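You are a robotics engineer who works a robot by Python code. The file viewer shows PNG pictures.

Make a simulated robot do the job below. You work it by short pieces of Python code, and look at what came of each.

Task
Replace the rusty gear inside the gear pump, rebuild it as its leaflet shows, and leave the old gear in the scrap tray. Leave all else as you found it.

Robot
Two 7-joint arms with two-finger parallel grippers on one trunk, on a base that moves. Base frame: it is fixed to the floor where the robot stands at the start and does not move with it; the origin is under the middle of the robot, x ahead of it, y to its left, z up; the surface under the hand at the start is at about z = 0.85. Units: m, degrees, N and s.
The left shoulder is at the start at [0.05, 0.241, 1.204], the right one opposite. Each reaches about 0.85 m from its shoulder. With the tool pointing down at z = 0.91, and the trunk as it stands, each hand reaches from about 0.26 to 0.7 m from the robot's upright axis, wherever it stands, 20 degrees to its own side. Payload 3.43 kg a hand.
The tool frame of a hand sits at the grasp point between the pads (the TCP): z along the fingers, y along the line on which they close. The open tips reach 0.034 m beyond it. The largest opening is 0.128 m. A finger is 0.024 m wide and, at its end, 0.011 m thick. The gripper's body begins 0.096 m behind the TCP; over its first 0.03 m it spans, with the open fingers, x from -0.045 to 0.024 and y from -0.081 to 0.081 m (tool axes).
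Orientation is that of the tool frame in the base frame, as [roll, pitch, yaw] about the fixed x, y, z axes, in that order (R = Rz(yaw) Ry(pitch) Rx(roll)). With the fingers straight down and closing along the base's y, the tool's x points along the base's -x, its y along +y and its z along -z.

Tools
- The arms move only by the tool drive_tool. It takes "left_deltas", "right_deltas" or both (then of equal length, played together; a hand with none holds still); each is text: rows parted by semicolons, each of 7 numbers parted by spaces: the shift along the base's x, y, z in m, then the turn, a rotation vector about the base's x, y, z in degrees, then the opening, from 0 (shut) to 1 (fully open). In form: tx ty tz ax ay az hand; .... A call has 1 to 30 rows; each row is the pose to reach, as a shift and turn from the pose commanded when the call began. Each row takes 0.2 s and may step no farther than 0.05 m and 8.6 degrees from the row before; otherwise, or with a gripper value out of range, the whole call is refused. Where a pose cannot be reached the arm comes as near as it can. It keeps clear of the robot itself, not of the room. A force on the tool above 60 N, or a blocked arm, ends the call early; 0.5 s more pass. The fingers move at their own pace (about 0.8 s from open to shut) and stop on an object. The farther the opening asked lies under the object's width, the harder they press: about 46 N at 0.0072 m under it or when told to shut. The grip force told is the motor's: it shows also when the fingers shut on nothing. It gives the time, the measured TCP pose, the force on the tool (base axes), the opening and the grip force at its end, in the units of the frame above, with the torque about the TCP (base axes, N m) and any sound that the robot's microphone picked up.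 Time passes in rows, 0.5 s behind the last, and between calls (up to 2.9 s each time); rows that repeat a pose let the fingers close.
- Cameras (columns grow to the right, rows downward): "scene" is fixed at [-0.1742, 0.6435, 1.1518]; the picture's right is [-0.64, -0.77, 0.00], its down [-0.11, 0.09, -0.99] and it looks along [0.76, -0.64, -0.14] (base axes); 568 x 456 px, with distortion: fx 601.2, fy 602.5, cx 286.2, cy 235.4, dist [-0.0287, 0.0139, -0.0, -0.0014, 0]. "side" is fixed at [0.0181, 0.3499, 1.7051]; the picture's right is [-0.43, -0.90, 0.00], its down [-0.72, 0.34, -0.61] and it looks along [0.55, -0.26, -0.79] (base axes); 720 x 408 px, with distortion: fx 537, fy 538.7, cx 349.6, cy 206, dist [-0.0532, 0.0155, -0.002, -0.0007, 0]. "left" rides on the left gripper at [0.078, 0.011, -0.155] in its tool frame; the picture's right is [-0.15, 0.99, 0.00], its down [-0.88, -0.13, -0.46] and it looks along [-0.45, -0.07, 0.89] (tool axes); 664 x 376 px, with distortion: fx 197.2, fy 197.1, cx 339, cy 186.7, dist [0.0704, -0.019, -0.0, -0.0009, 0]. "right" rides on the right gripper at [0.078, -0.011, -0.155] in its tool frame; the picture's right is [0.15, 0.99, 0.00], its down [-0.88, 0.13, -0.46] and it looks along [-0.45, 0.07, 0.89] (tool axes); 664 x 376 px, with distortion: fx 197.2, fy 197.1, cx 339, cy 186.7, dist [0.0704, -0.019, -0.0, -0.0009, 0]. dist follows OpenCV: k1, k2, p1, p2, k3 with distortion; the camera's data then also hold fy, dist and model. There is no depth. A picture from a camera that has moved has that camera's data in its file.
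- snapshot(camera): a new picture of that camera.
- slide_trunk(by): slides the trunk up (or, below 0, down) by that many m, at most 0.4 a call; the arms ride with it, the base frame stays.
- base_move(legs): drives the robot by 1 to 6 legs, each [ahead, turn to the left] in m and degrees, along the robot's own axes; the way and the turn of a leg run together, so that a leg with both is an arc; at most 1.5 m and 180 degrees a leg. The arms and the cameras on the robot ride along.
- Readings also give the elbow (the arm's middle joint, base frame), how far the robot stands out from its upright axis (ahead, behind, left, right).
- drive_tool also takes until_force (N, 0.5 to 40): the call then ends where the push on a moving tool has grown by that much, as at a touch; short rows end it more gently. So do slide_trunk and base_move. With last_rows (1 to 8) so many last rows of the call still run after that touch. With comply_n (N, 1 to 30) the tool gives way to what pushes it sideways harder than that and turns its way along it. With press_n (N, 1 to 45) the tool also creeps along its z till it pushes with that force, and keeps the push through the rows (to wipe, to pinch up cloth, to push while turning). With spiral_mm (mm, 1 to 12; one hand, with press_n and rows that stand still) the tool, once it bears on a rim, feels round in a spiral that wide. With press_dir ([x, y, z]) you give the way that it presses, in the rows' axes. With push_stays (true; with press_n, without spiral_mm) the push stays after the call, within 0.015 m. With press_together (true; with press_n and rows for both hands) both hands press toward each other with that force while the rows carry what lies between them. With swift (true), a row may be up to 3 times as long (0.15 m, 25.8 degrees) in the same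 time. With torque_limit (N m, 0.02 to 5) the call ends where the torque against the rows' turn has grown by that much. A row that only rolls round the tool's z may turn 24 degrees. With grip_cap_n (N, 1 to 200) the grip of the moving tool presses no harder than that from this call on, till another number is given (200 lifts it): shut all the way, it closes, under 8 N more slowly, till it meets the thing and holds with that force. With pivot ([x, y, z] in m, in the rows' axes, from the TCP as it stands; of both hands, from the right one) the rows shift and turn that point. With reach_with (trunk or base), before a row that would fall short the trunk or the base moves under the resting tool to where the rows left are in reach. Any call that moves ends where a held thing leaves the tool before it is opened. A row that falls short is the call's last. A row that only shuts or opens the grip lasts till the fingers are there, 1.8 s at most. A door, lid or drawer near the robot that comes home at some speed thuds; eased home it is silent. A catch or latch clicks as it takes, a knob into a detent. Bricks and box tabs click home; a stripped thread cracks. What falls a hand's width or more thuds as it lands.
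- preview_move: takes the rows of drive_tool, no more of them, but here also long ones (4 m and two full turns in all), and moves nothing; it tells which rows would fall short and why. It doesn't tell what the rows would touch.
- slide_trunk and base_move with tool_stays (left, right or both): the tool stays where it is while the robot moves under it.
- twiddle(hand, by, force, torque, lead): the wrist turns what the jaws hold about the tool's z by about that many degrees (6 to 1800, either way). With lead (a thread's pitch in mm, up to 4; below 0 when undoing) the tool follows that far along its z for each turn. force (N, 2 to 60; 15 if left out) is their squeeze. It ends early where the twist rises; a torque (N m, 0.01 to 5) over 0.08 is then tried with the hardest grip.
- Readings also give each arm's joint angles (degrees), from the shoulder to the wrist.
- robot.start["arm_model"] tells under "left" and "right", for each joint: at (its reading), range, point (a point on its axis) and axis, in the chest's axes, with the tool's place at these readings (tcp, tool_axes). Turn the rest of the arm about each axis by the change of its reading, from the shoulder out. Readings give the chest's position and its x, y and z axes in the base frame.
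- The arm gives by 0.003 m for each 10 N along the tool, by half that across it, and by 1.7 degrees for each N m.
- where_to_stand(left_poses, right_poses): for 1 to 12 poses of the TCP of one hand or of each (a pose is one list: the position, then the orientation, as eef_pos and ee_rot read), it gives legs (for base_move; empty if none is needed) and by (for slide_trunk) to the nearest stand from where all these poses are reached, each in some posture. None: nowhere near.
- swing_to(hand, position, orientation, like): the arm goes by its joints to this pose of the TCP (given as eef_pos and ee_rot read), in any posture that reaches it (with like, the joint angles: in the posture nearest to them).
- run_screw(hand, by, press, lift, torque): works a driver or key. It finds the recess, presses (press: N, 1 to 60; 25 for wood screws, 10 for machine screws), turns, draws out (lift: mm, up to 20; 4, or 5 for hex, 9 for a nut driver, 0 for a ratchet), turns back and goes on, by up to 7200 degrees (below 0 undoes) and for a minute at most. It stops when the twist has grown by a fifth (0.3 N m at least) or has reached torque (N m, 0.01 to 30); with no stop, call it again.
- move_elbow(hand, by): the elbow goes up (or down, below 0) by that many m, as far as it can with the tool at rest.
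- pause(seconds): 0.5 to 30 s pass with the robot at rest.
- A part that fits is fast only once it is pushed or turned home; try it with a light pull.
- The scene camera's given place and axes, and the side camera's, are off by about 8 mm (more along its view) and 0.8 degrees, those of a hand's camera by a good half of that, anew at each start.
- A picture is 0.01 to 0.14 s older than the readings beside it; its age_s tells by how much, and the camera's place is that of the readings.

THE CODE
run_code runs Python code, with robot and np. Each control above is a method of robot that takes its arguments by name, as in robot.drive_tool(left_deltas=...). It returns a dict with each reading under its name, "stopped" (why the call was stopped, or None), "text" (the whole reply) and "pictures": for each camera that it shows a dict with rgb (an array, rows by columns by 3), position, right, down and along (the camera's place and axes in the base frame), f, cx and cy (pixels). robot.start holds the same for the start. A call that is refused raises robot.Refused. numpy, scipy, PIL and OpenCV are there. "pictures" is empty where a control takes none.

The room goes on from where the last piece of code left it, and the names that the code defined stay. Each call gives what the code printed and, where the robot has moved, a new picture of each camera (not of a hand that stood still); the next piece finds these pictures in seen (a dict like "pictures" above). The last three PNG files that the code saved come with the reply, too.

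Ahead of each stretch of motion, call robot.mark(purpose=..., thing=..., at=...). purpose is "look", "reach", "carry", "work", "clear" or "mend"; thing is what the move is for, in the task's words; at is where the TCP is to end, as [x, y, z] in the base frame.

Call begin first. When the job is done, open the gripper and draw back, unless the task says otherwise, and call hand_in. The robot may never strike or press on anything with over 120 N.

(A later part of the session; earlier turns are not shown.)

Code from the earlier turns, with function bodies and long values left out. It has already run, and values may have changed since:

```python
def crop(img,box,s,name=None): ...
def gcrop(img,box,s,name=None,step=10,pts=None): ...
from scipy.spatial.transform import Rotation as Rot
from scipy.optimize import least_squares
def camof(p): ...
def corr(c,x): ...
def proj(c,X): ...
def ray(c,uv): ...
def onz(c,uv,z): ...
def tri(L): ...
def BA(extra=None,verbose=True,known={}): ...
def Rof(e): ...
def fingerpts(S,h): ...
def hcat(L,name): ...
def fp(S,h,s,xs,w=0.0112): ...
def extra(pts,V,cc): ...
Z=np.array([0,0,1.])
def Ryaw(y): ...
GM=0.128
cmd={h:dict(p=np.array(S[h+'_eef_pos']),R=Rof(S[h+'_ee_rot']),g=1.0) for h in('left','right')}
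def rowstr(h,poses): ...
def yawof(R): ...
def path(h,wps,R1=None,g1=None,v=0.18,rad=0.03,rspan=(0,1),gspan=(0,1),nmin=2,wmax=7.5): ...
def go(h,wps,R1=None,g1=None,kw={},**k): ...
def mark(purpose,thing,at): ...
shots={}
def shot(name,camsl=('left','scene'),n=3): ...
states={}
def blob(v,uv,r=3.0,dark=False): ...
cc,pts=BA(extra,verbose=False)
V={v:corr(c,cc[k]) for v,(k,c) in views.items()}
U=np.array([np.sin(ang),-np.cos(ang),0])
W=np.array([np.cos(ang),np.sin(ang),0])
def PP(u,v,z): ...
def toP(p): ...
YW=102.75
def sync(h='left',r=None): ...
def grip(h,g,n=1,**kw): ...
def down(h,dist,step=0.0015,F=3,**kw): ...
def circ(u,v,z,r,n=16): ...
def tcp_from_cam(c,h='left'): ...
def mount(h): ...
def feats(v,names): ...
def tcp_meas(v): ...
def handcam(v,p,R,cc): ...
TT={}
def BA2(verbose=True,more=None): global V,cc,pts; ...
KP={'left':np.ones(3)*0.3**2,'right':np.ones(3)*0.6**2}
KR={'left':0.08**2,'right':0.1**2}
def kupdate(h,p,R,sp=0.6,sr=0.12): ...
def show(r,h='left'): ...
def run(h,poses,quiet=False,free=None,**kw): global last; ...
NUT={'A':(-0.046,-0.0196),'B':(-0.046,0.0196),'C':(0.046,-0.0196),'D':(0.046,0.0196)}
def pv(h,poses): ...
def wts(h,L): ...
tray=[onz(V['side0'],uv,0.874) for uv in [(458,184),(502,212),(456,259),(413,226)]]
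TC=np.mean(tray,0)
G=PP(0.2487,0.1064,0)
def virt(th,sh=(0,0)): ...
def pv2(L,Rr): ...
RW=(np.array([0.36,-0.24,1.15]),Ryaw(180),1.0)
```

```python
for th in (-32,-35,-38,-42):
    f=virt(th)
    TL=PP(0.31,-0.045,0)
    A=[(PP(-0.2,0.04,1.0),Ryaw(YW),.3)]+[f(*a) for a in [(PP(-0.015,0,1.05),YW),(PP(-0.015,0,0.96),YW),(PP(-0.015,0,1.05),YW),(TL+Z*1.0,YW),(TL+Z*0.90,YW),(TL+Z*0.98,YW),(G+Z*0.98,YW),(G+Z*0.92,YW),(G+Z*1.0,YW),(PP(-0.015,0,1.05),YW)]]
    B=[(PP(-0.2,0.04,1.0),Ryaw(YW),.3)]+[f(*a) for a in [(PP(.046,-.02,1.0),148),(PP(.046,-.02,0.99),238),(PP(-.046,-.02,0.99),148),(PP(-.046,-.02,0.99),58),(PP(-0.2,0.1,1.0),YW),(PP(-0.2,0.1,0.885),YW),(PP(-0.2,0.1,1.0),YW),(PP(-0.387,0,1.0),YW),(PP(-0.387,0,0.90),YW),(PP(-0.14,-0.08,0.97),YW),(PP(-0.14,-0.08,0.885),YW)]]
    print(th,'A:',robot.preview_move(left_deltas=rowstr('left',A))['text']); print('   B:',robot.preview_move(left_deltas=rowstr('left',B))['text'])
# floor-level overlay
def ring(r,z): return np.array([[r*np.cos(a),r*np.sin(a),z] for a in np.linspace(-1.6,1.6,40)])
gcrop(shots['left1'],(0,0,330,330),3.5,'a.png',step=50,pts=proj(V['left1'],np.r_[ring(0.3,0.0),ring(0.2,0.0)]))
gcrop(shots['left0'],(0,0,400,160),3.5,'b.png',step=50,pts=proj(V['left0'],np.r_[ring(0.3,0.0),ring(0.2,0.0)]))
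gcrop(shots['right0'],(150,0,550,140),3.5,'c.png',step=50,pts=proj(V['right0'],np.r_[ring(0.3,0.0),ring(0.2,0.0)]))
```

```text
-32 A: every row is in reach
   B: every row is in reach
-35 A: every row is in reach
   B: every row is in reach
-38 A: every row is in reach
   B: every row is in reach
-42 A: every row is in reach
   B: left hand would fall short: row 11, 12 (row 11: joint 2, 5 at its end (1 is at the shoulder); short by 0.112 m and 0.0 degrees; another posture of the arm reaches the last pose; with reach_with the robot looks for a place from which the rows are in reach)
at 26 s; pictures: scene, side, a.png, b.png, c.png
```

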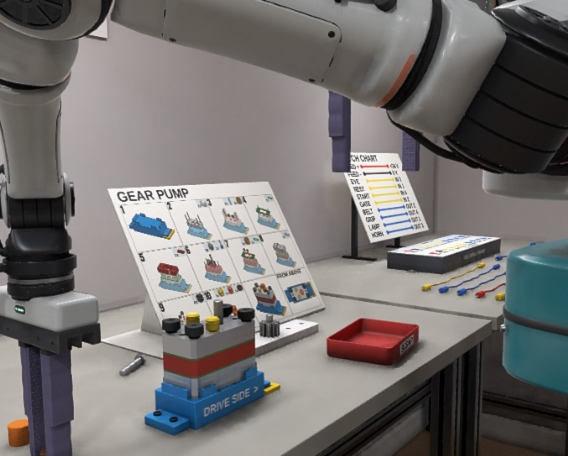

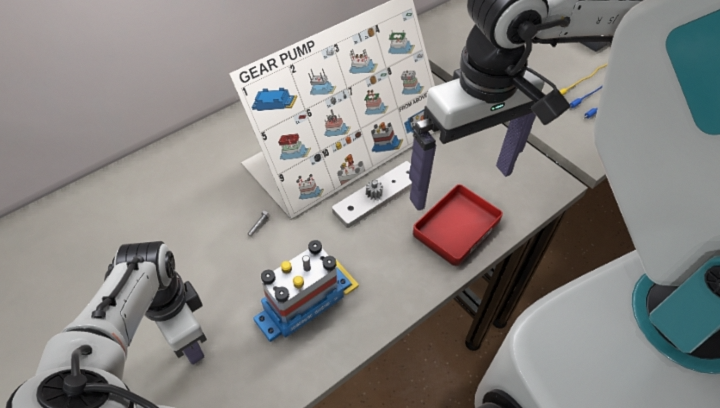

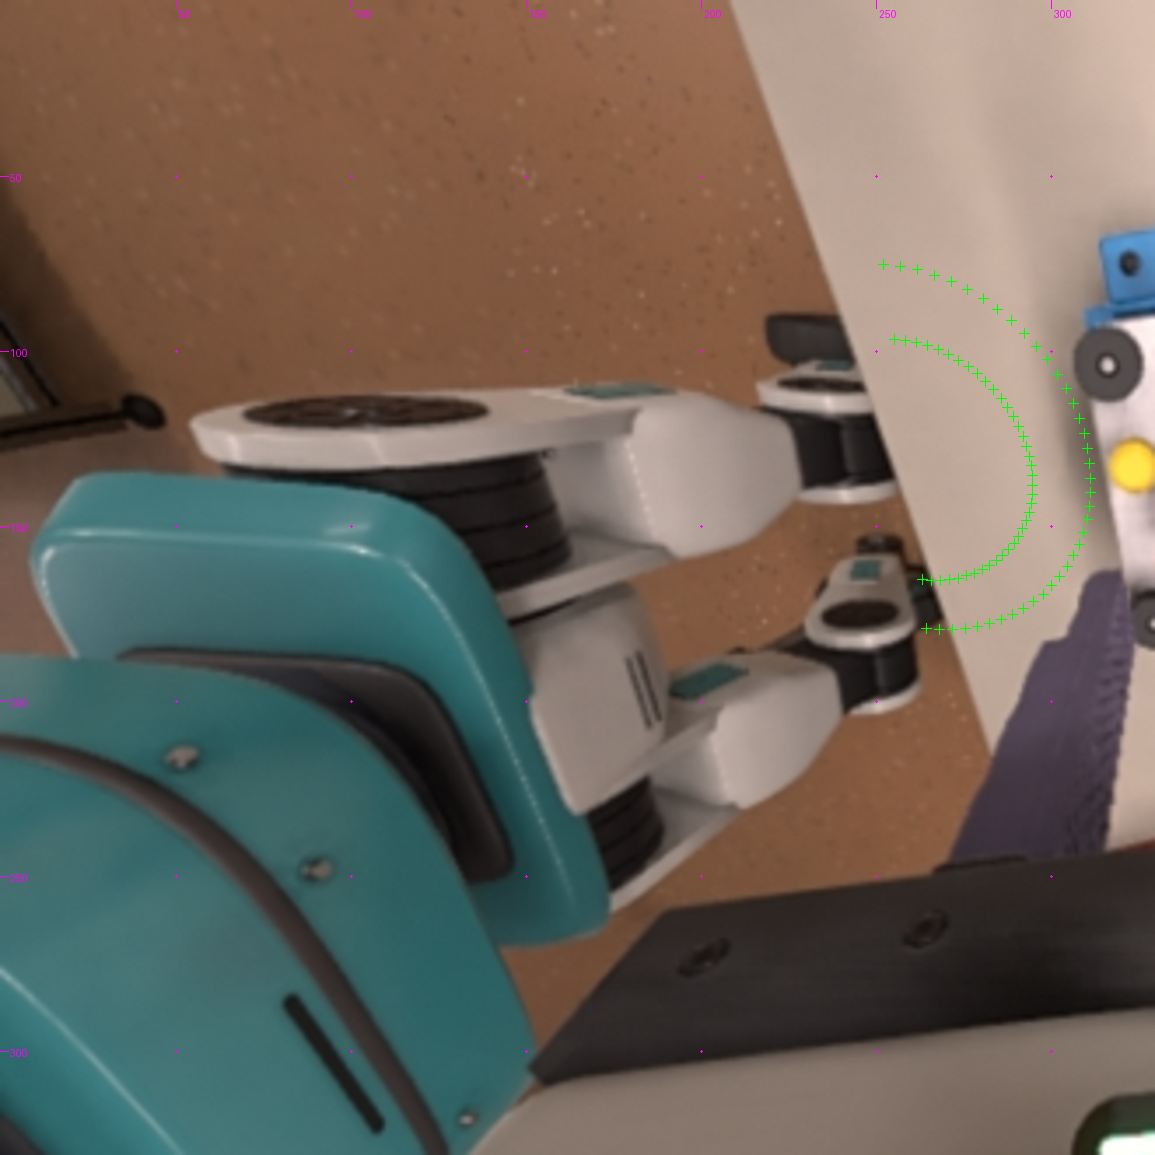

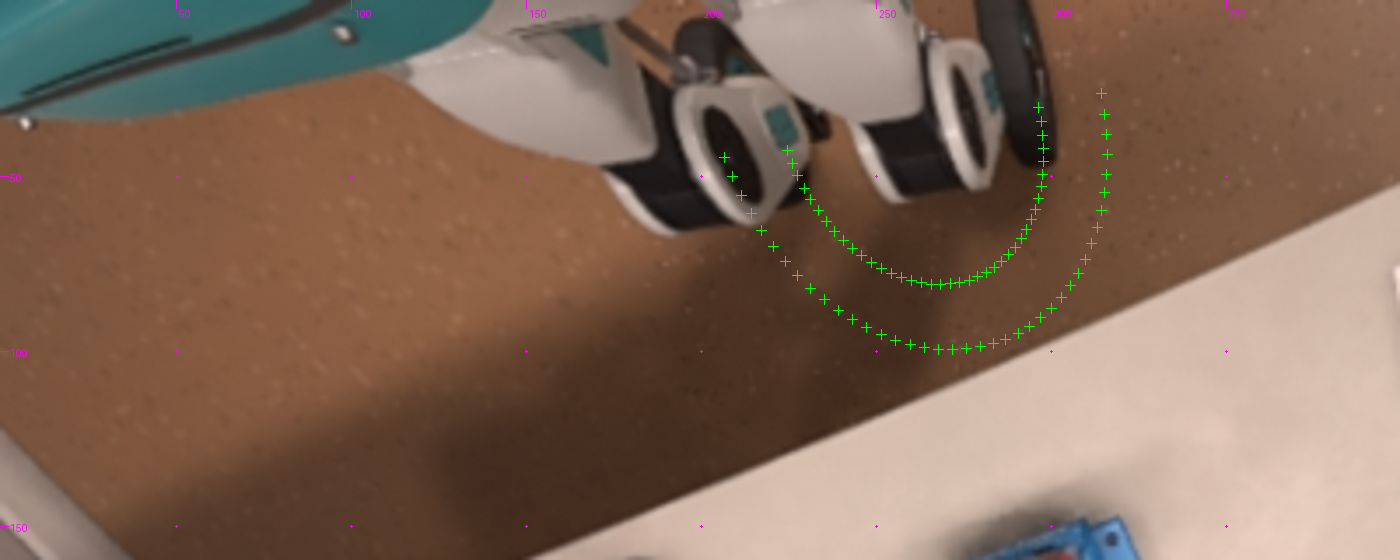

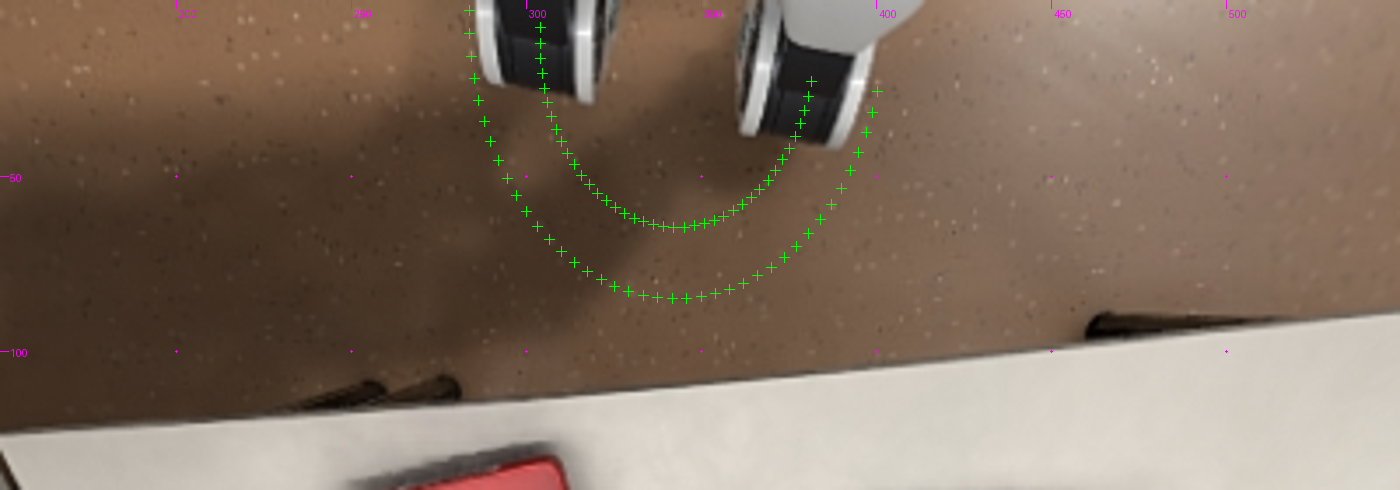

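```python
TH=-34.0
f=virt(TH)
hp,hR,_=f(PP(*NUT['C'],1.055),YW+45)
print(hp,yawof(hR))
mark('clear','brown seal',cmd['left']['p']+Z*0.06)
r=grip('left',0.031/GM,quiet=True)
mark('reach','first thumb nut',PP(*NUT['C'],0.995))
c=cmd['left']
r=go('left',[c['p']+Z*0.11,hp],hR,rad=0.07,rspan=(0.2,1),v=0.2)
r=robot.base_move(legs=[[0,TH]]); last=r
print(r['text'])
```

```text
[0.26   0.4023 1.055 ] 181.74999999999997
t=30.4 left P [-0.203  -0.1484  1.0562] cmd [-0.2028 -0.1484  1.0558] rot [-179.8, 0.0, -178.4] Fuvz [-0.4 -0.3  0.2] T [-0.02, -0.02, -0.05] gap 0.0303 grip 0.0
clock: 32.7
left_eef_pos: [0.4412, 0.1877, 1.0556]
left_ee_rot: [-179.6, -0.1, 147.6]
left_wrist_force: [0.1, 0.1, 0.5]
left_wrist_torque: [-0.02, 0.0, -0.01]
left_finger_gap: 0.0303
left_grip_force: 0.1
left_joint angles: [34.6, 118.7, -27.5, 132.7, 114.5, -81.7, 27.4]
left_elbow: [0.2767, 0.4393, 1.3266]
right_eef_pos: [0.3175, -0.195, 1.1766]
right_ee_rot: [179.9, -0.1, 146.0]
right_wrist_force: [-0.2, -1.1, 0.7]
right_wrist_torque: [0.02, -0.03, -0.04]
right_finger_gap: 0.1278
right_grip_force: 0.0
right_joint angles: [118.2, 9.7, -83.8, 89.0, -62.0, 100.4, -96.5]
right_elbow: [0.1123, -0.4085, 1.3477]
trunk travel left (down, up): [-0.372, 0.029]
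robot x, y, heading: [0.0006, -0.003, -33.8]
stands out: [0.417, 0.28, 0.589, 0.33]
chest position: [0.0001, -0.001, 1.2003]
chest axes: [[0.8295, -0.5585, -0.0001], [0.5585, 0.8295, 0.0001], [0.0, -0.0002, 1.0]]
at 33 s; pictures: scene, right, left, side
```

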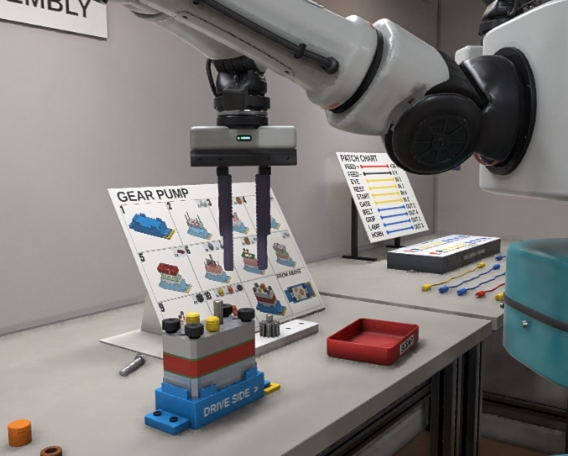

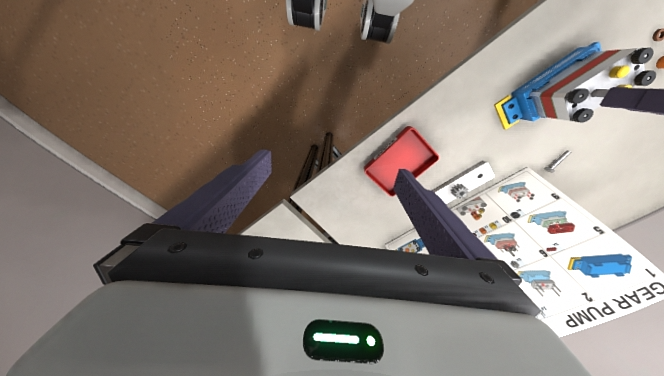

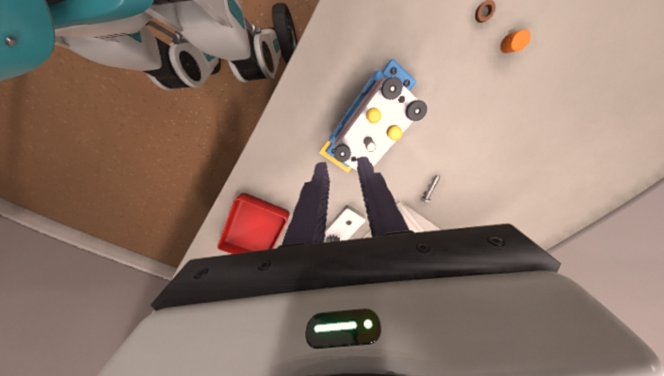

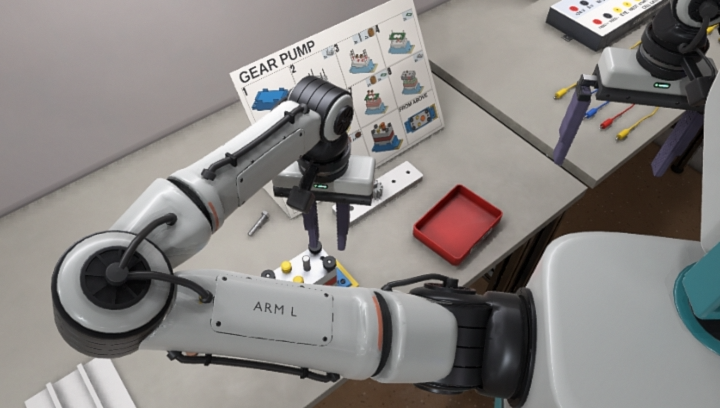

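```python
def occluded(h,p,R,gap,cam,X,rad):
    for dx in [np.zeros(3),U*rad,-U*rad,W*rad,-W*rad]:
        t=np.linspace(0,1,200)[:,None]; Q=((cam['pos']+(X+dx-cam['pos'])*t)-p)@R
        fy=np.where(Q[:,2]>-0.005,0.0125,0.019)
        if np.any((np.abs(Q[:,0])<0.013)&(np.abs(Q[:,1])>gap/2-0.0005)&(np.abs(Q[:,1])<gap/2+fy)&(Q[:,2]<0.035)): return True
    return proj(cam,X)[0,1]>222
FR={'s':(0.0042,False),'d':(0.0055,True),'f':(0.0065,True)}
def locate(name,names,h='left',apply=True,img='a.png',extra_obs={}):
    v=h+name; shot(name,(h,))
    p,R=tcp_meas(v); gap=states[v][h+'_finger_gap']; p0,R0=p,R
    for it in range(2):
        cam=handcam(v,p,R,cc); F={}
        for n in names:
            rad,dk=FR[n[0]]
            if occluded(h,p,R,gap,cam,pts[n],rad): continue
            uv=proj(cam,pts[n])[0]; q=(pts[n]-cam['pos'])@cam['R']; px=197/np.sqrt(np.linalg.norm(q)*q[2])
            try: b=blob(v,uv,rad*px+0.5,dk)
            except Exception: continue
            if np.all(np.isfinite(b)) and np.linalg.norm(np.array(b)-uv)<3: F[n]=b
        F.update(extra_obs)
        def res(x):
            c=handcam(v,p0+x[:3],Rot.from_rotvec(x[3:]).as_matrix()@R0,cc)
            return np.r_[((proj(c,np.array([pts[n] for n in F]))-np.array(list(F.values())))/0.25).ravel(),x[:3]/0.0006,x[3:]/np.radians(0.1)]
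        s=least_squares(res,np.zeros(6),x_scale=0.001,loss='soft_l1',f_scale=1.5)
        p=p0+s.x[:3]; R=Rot.from_rotvec(s.x[3:]).as_matrix()@R0
    V[v]=handcam(v,p,R,cc); TT[v]=(p,R)
    print('loc',toP(p),'tip',toP(p+R[:,2]*0.034),Rot.from_matrix(R).as_euler('xyz',degrees=True).round(2),'vs read',(s.x[:3]*1000).round(1),'vs cmd',((p-cmd[h]['p'])*1000).round(1),{n:round(float(np.linalg.norm(proj(V[v],pts[n])[0]-b)),2) for n,b in F.items()})
    if apply: cmd[h]['p']=p.copy(); cmd[h]['R']=R.copy(); KP[h]=np.ones(3)*0.25**2; KR[h]=0.08**2
    if img: gcrop(shots[v],(270,40,440,220),5.5,img,pts=proj(V[v],np.array([pts[n] for n in F])))
    return F
sync('left'); sync('right')
F9=locate('9',['sA','sB','sC','sD','dw1','dw2','fLN','fLF'])
```

```text
loc [ 0.0462 -0.0194  1.0554] tip [ 0.0463 -0.0197  1.0214] [-179.64   -0.18  147.62] vs read [-0.4  0.1 -0.2] vs cmd [-0.5  0.2 -0.2] {'sA': 0.1, 'sB': 0.04, 'sC': 0.14, 'dw1': 0.17, 'fLN': 0.17, 'fLF': 0.08}
at 33 s; pictures: a.png
```

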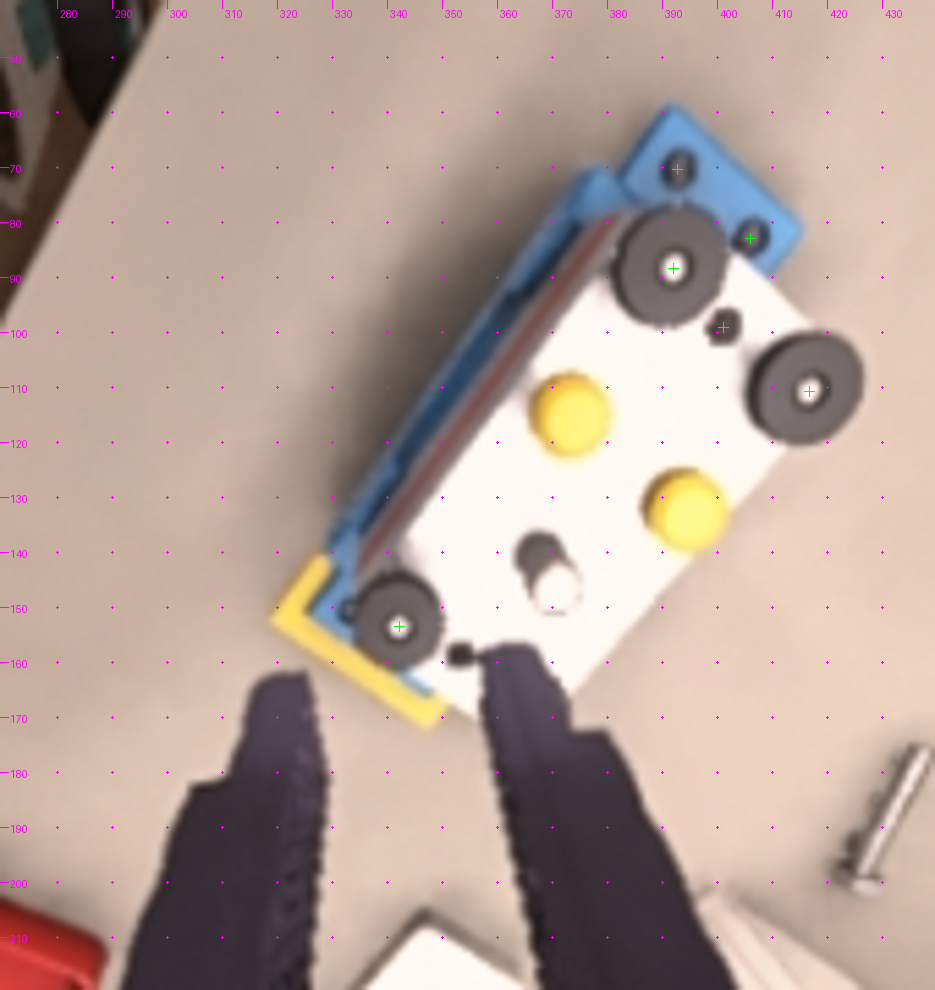

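```python
ZN=0.9945
r=go('left',[PP(*NUT['C'],ZN)],Ryaw(YW+45),v=0.1)
shot('10')
mark('work','undo the thumb nut',PP(*NUT['C'],ZN+0.005))
t0=last['clock']
r=robot.twiddle(hand='left',by=-90,force=30,torque=0.8,lead=-1.0); last=r
print(r['text'])
shot('11')
hcat([gcrop(shots['scene10'],(215,285,275,335),10,step=5),gcrop(shots['scene11'],(215,285,275,335),10,step=5)],'a.png')
hcat([gcrop(shots['left10'],(300,120,400,220),6),gcrop(shots['left11'],(300,120,400,220),6)],'b.png')
```

```text
t=34.0 left P [ 0.0461 -0.0195  0.9938] cmd [ 0.046  -0.0196  0.9944] rot [179.9, -0.1, 147.6] Fuvz [ 0.1 -0.3 -0.9] T [-0.03, -0.01, 0.03] gap 0.0303 grip 0.0
clock: 40.9
left_eef_pos: [0.4405, 0.1883, 0.9943]
left_ee_rot: [-179.9, 0.0, -122.2]
left_wrist_force: [-0.2, -0.6, -0.2]
left_mean force: [0.08, 0.06, 0.07]
left_wrist_torque: [-0.04, 0.0, 0.01]
left_finger_gap: 0.0329
left_grip_force: 0.0
left_joint angles: [22.7, 121.8, -32.2, 135.9, 107.3, -65.5, 118.9]
left_elbow: [0.2866, 0.4195, 1.3491]
right_eef_pos: [0.3174, -0.1949, 1.1766]
right_ee_rot: [179.9, -0.1, 146.0]
right_wrist_force: [0.7, -0.9, -0.5]
right_mean force: [-0.02, 0.18, 0.19]
right_wrist_torque: [0.02, 0.01, 0.03]
right_finger_gap: 0.1278
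right_grip_force: 0.2
right_joint angles: [118.2, 9.7, -83.8, 89.0, -62.0, 100.4, -96.5]
right_elbow: [0.1134, -0.4073, 1.3456]
trunk travel left (down, up): [-0.372, 0.029]
robot x, y, heading: [0.0006, -0.003, -33.9]
stands out: [0.417, 0.28, 0.582, 0.33]
chest position: [0.0001, -0.0008, 1.2003]
chest axes: [[0.8294, -0.5587, 0.0], [0.5587, 0.8294, 0.0], [0.0, 0.0, 1.0]]
fingers rolled: -90.0
strokes: 2
at 41 s; pictures: scene, left, side, a.png, b.png
```

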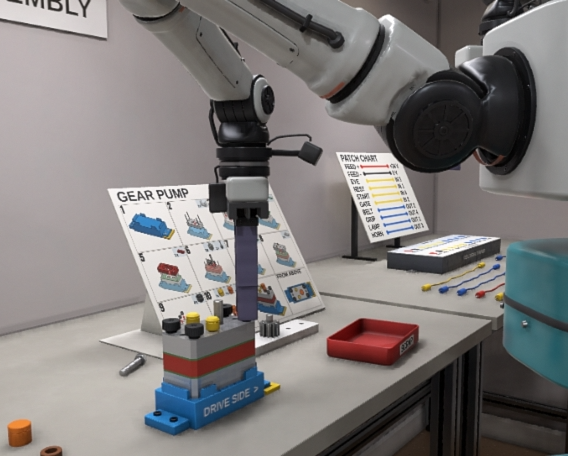

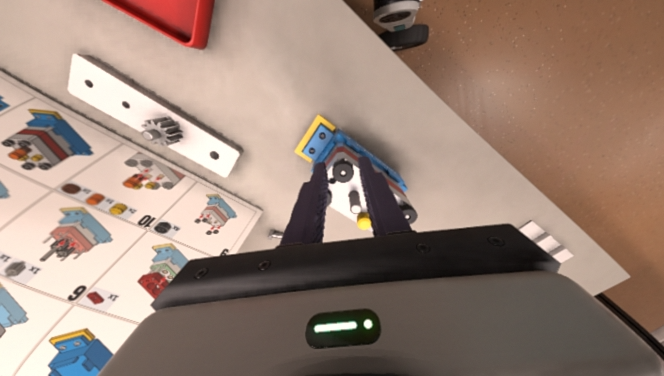

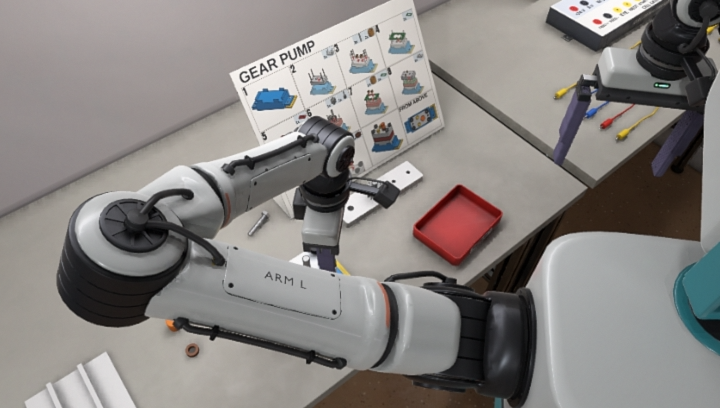

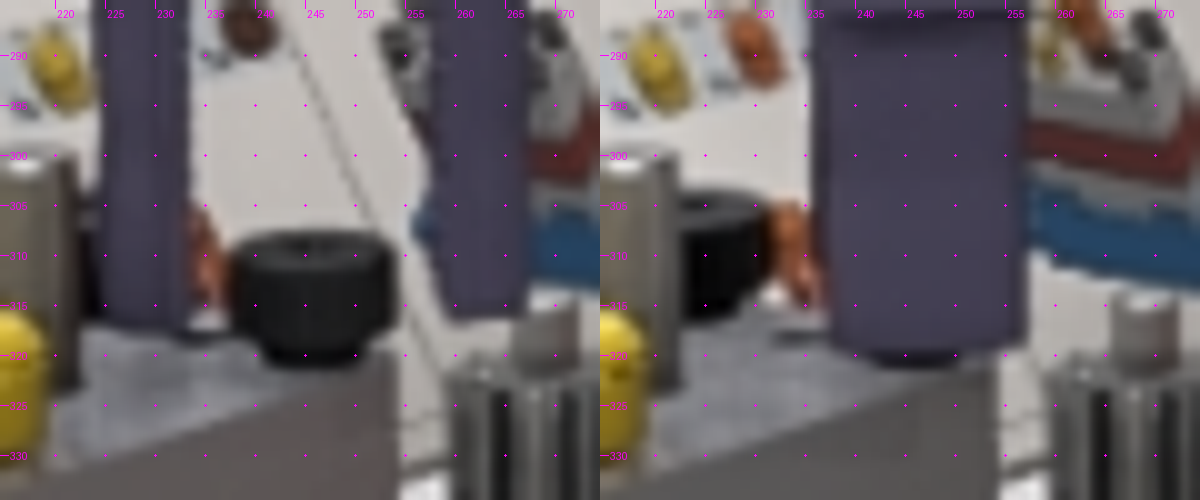

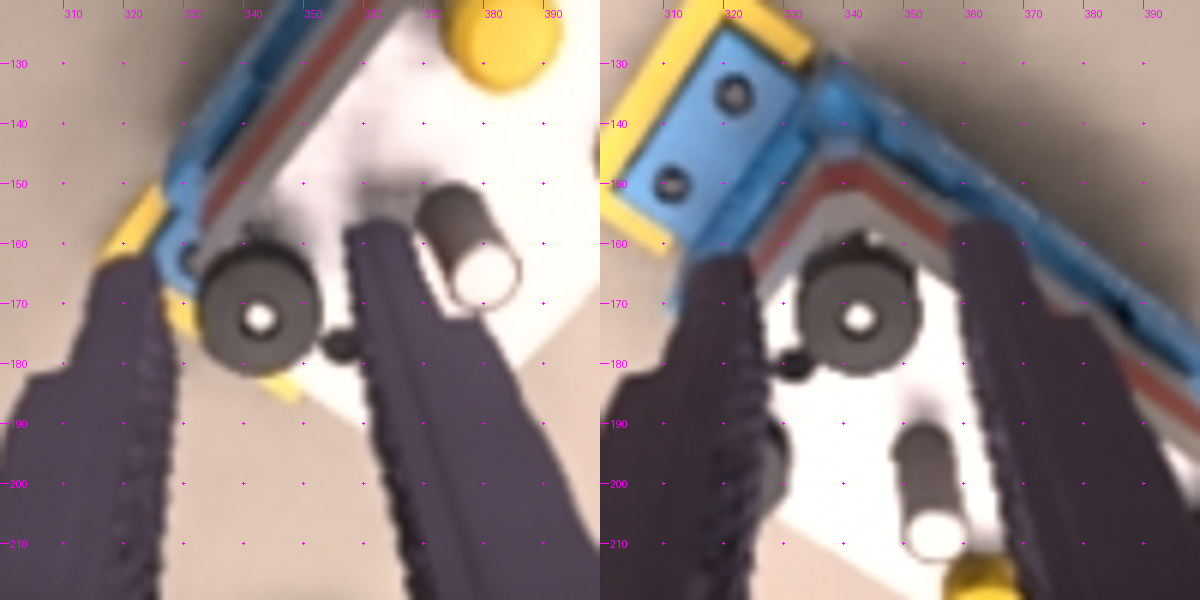

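```python
cmd['left']['R']=Rot.from_euler('z',90,degrees=True).as_matrix()@cmd['left']['R']; cmd['left']['p'][2]+=0.00025; cmd['left']['g']=0.033/GM
GO=0.027/GM
def rollrows(p,R,deg,g,dz=0.0,mx=23.5):
    n=int(np.ceil(abs(deg)/mx))
    return [(p+Z*dz*(i+1)/n,Rot.from_euler('z',deg*(i+1)/n,degrees=True).as_matrix()@R,g) for i in range(n)]
def nut_top(v,n):
    # rise of the nut's upper outline in the scene picture, mm
    u,w=NUT[n]; uv=proj(V['scene0'],PP(u,w,0.9683))[0]; x=int(round(uv[0]))
    g=shots[v].astype(float).mean(2)[:,x-2:x+3].mean(1); return x,g
c=cmd['left']
rows=[(c['p'],c['R'],GO)]+rollrows(c['p'],c['R'],-230,GO)
r=run('left',rows,torque_limit=0.4)
r=grip('left',0.0,grip_cap_n=30)
c=cmd['left']
try:
    r=run('left',rollrows(c['p'],c['R'],270,0.0,dz=0.00075),torque_limit=0.6)
except robot.Refused as e: print('refused',e)
print(yawof(cmd['left']['R']))
shot('12')
hcat([gcrop(shots['scene10'],(215,285,275,335),10,step=5),gcrop(shots['scene12'],(215,285,275,335),10,step=5)],'a.png')
hcat([gcrop(shots['left10'],(300,120,400,220),6),gcrop(shots['left12'],(300,120,400,220),6)],'b.png')
```

```text
t=44.0 left P [ 0.0455 -0.0197  0.9942] cmd [ 0.046  -0.0196  0.9946] rot [-179.8, 0.0, 7.4] Fuvz [ 0.4 -0.5  0.2] T [-0.01, 0.01, -0.03] gap 0.0271 grip 0.0
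t=44.8 left P [ 0.0454 -0.0197  0.9942] cmd [ 0.046  -0.0196  0.9946] rot [180.0, 0.1, 7.7] Fuvz [-0.4  0.3 -0. ] T [0.04, -0.01, -0.02] gap 0.0209 grip 26.4
t=47.7 left P [ 0.0453 -0.0202  0.996 ] cmd [ 0.046  -0.0196  0.9954] rot [-179.9, 0.1, -82.1] Fuvz [-1.7  0.9  0.3] T [0.0, -0.01, -0.03] gap 0.0209 grip 26.7
277.688125343439
at 48 s; pictures: scene, left, side, a.png, b.png
```

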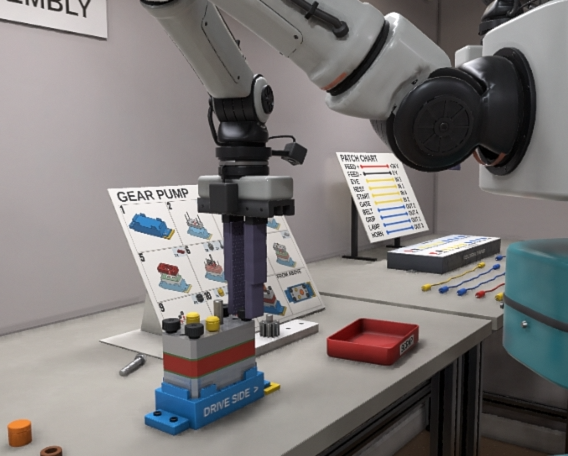

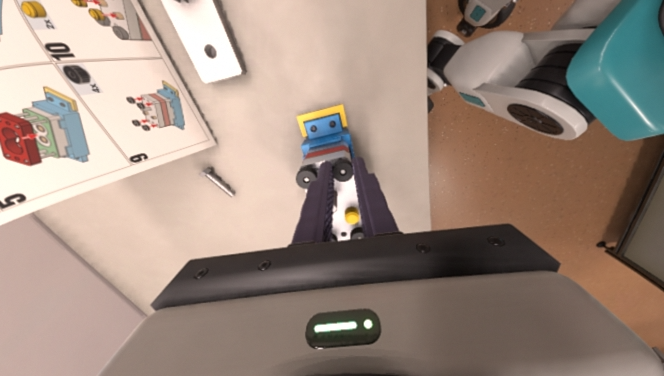

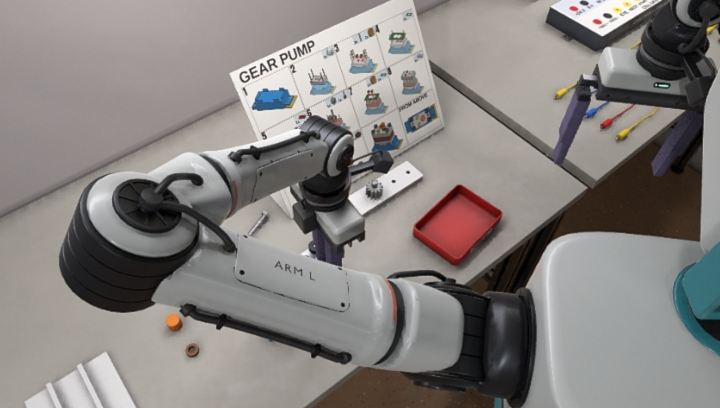

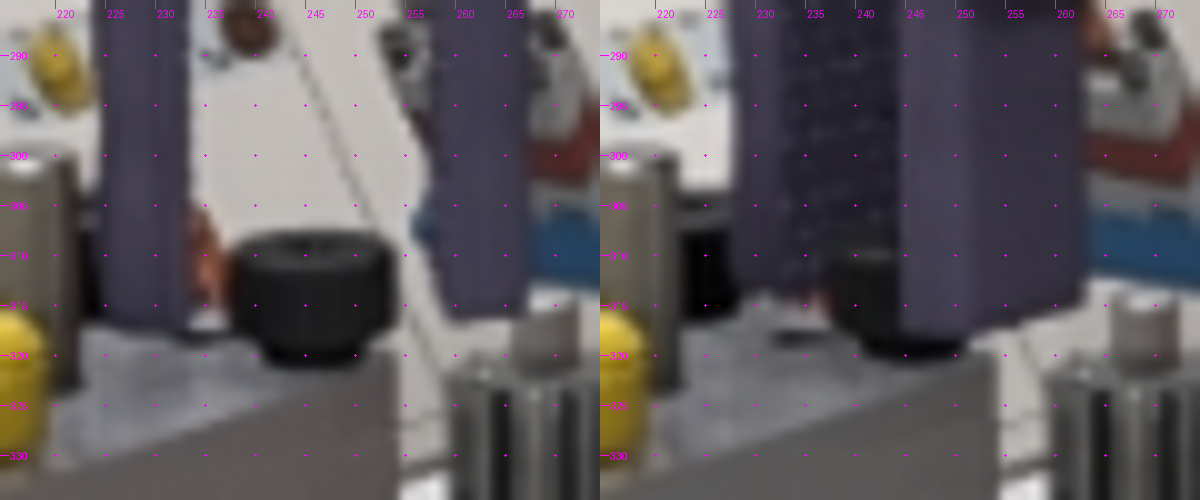

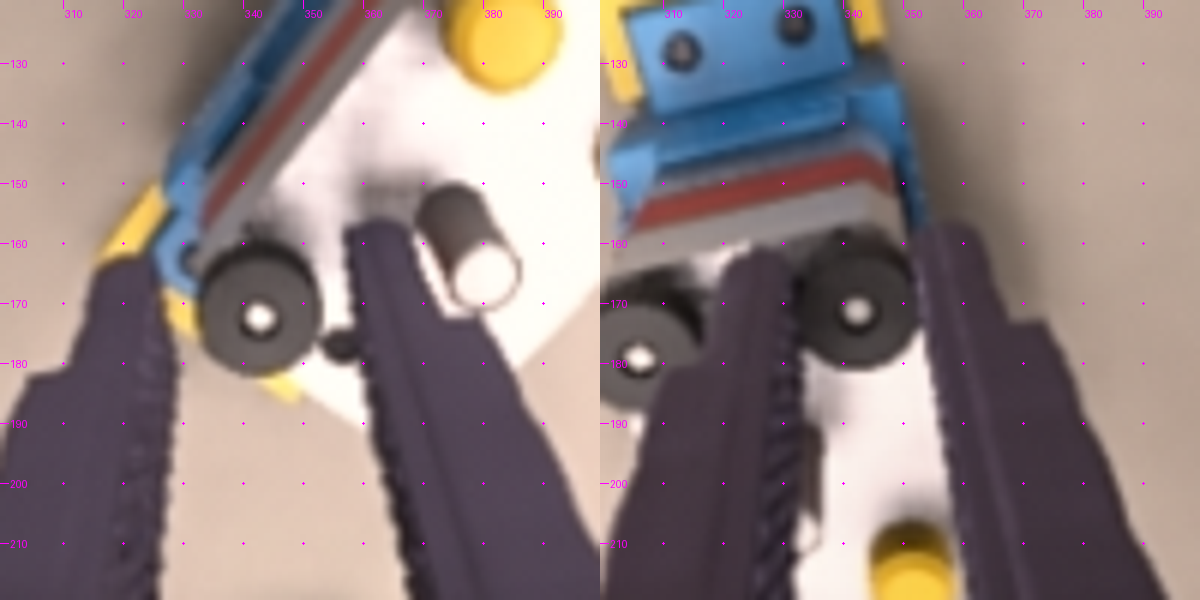

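```python
def edge_y(v,x,y0,y1,w=1):
    g=shots[v].astype(float).mean(2)[y0:y1+1,x-w:x+w+1].mean(1); d=np.diff(g); d=np.abs(d); k=np.argmax(d); a=max(k-2,0); ww=d[a:k+3]**2
    return y0+0.5+(np.arange(a,a+len(ww))*ww).sum()/ww.sum()
print([round(edge_y(v,245,317,325),2) for v in('scene10','scene11','scene12')])
PITCH=0.001
def undo_stroke(deg,pull=0.0013,slack=0.0,back=None):
    """open, wind back, shut, turn by deg following the lead and ending in a light pull"""
    c=cmd['left']; back=deg if back is None else back
    p=c['p']-Z*slack
    rows=[(c['p'],c['R'],GO)]+rollrows(c['p'],c['R'],-back,GO,dz=-slack)
    R=rows[-1][1]
    rows+=[(p,R,0.0)]+rollrows(p,R,deg,0.0,dz=PITCH*deg/360+pull)
    rows+=[rows[-1]]
    return run('left',rows,free=False)
turned=360
r=undo_stroke(270); turned+=270
shot('13'); print(edge_y('scene13',245,316,325))
hcat([gcrop(shots['scene12'],(150,290,280,410),5),gcrop(shots['scene13'],(150,290,280,410),5)],'a.png')
```

```text
[np.float64(321.46), np.float64(321.27), np.float64(321.11)]
t=54.4 left P [ 0.0466 -0.0193  0.996 ] cmd [ 0.046  -0.0196  0.9974] rot [-179.9, 0.2, -82.0] Fuvz [-0.1  0.1 -3.5] T [0.0, 0.01, -0.04] gap 0.0209 grip 26.8
320.8533430156389
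at 54 s; pictures: scene, side, a.png
```

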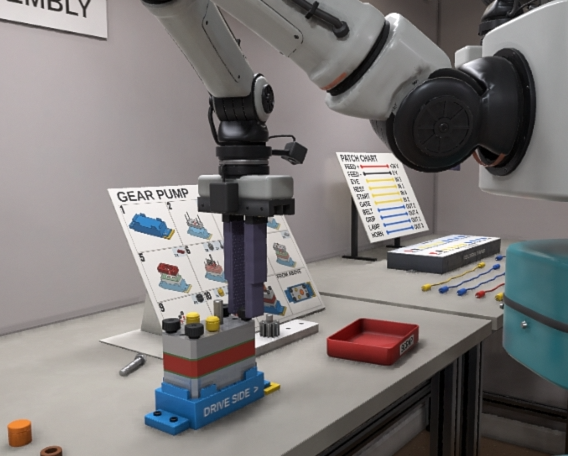

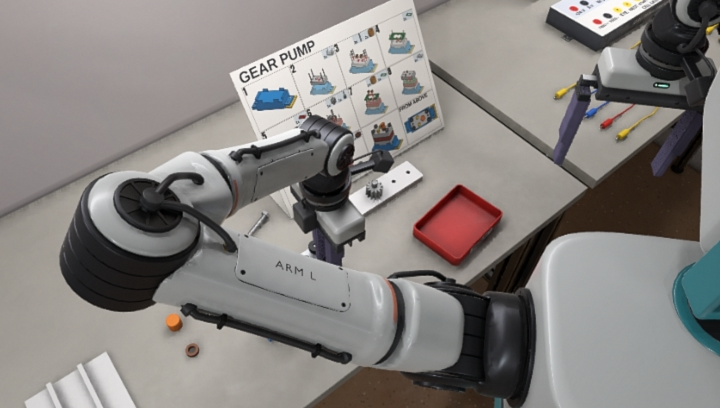

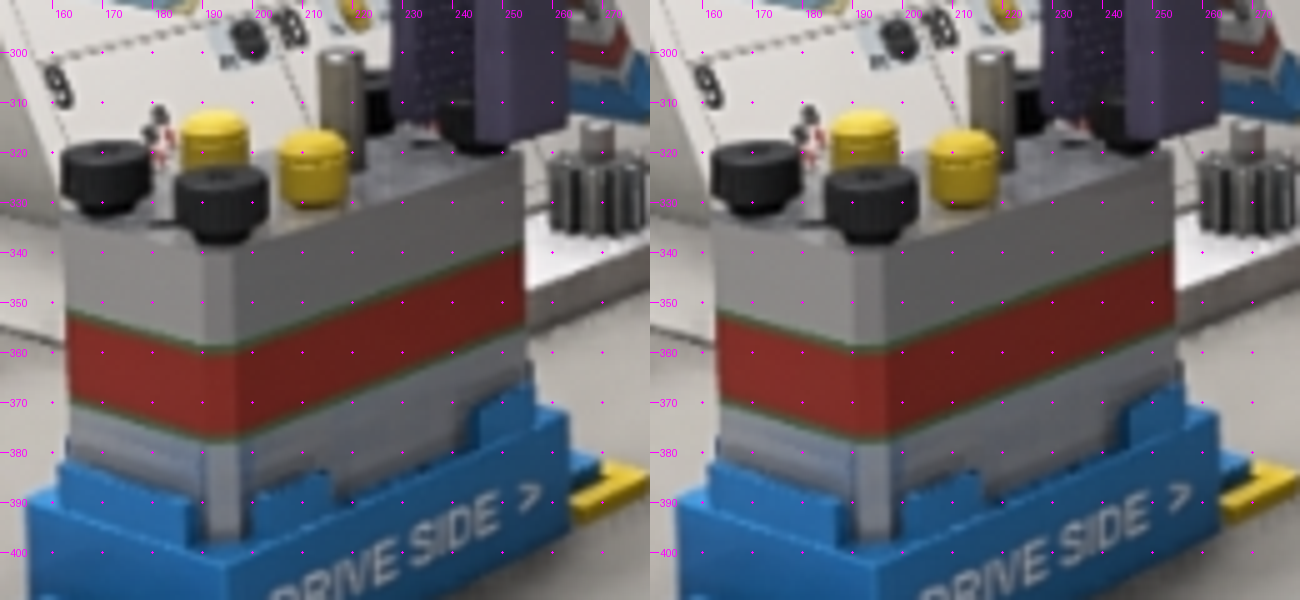

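```python
for i in range(3):
    r=undo_stroke(270,slack=0.0013); turned+=270
    shot('14_%d'%i); print(turned,edge_y('scene14_%d'%i,245,315,325))
    if r['stopped'] or r.get('left_mean force',r['left_wrist_force'])[2]>-1.5: break
k='14_%d'%i
hcat([gcrop(shots['scene13'],(215,285,275,335),10,step=5),gcrop(shots['scene'+k],(215,285,275,335),10,step=5)],'a.png')
hcat([gcrop(shots['left13'],(315,145,375,205),10),gcrop(shots['left'+k],(315,145,375,205),10)],'b.png')
```

```text
t=61.3 left P [ 0.0464 -0.019   0.997 ] cmd [ 0.046  -0.0196  0.9982] rot [-179.8, 0.2, -82.0] Fuvz [-2.5  2.1 -0.8] T [0.06, 0.02, -0.02] gap 0.0209 grip 26.8
900 320.9531155230278
at 61 s; pictures: scene, side, a.png, b.png
```

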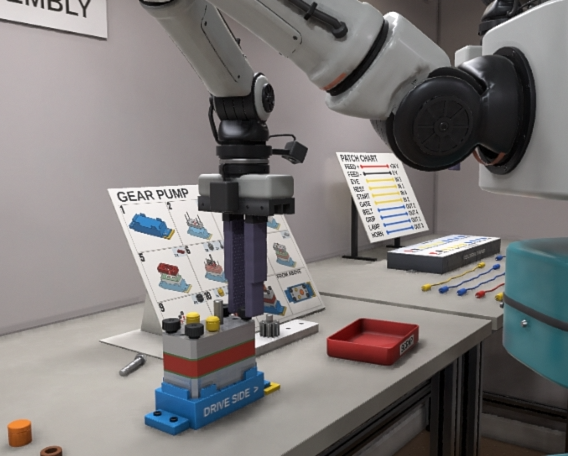

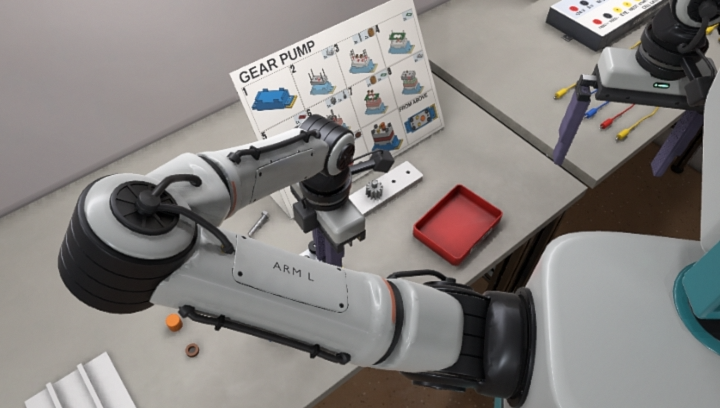

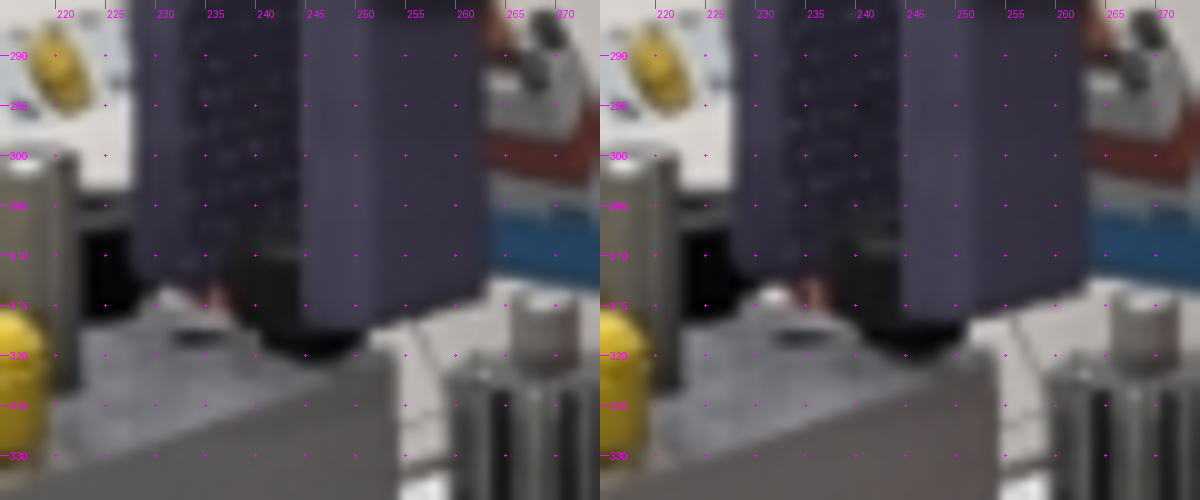

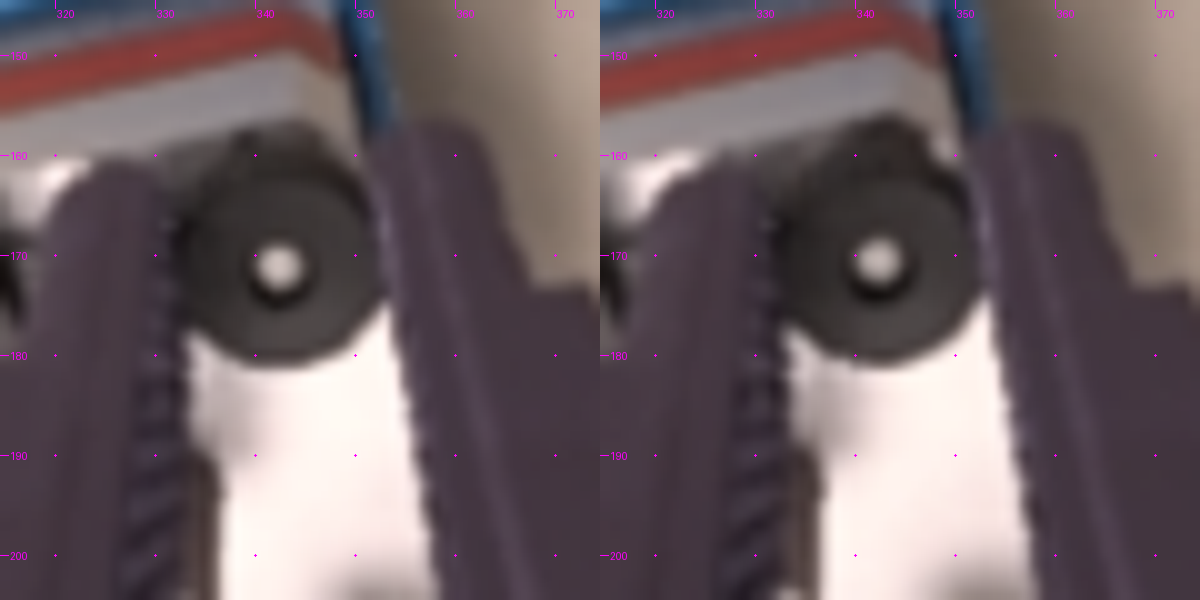

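```python
c=cmd['left']; p0=c['p'].copy()
r=run('left',[(p0+Z*d,c['R'],0) for d in (0.001,0.002,0.003,0.004)],until_force=6,free=False)
shot('15')
hcat([gcrop(shots['scene'+k],(215,285,275,335),10,step=5),gcrop(shots['scene15'],(215,285,275,335),10,step=5)],'a.png')
hcat([gcrop(shots['left'+k],(315,145,375,205),10),gcrop(shots['left15'],(315,145,375,205),10)],'b.png')
```

```text
t=62.5 left P [ 0.0465 -0.0194  0.997 ] cmd [ 0.046  -0.0196  0.9982] rot [-179.9, 0.2, -82.0] Fuvz [ 0.2  0.4 -0.1] T [0.03, 0.05, 0.01] gap 0.0209 grip 26.9
   STOP: stopped in row 4 (left hand): the force on the tool changed by as much as was asked; the commanded pose now lies on the row's line, as far along as the tool got
at 62 s; pictures: scene, side, a.png, b.png
```

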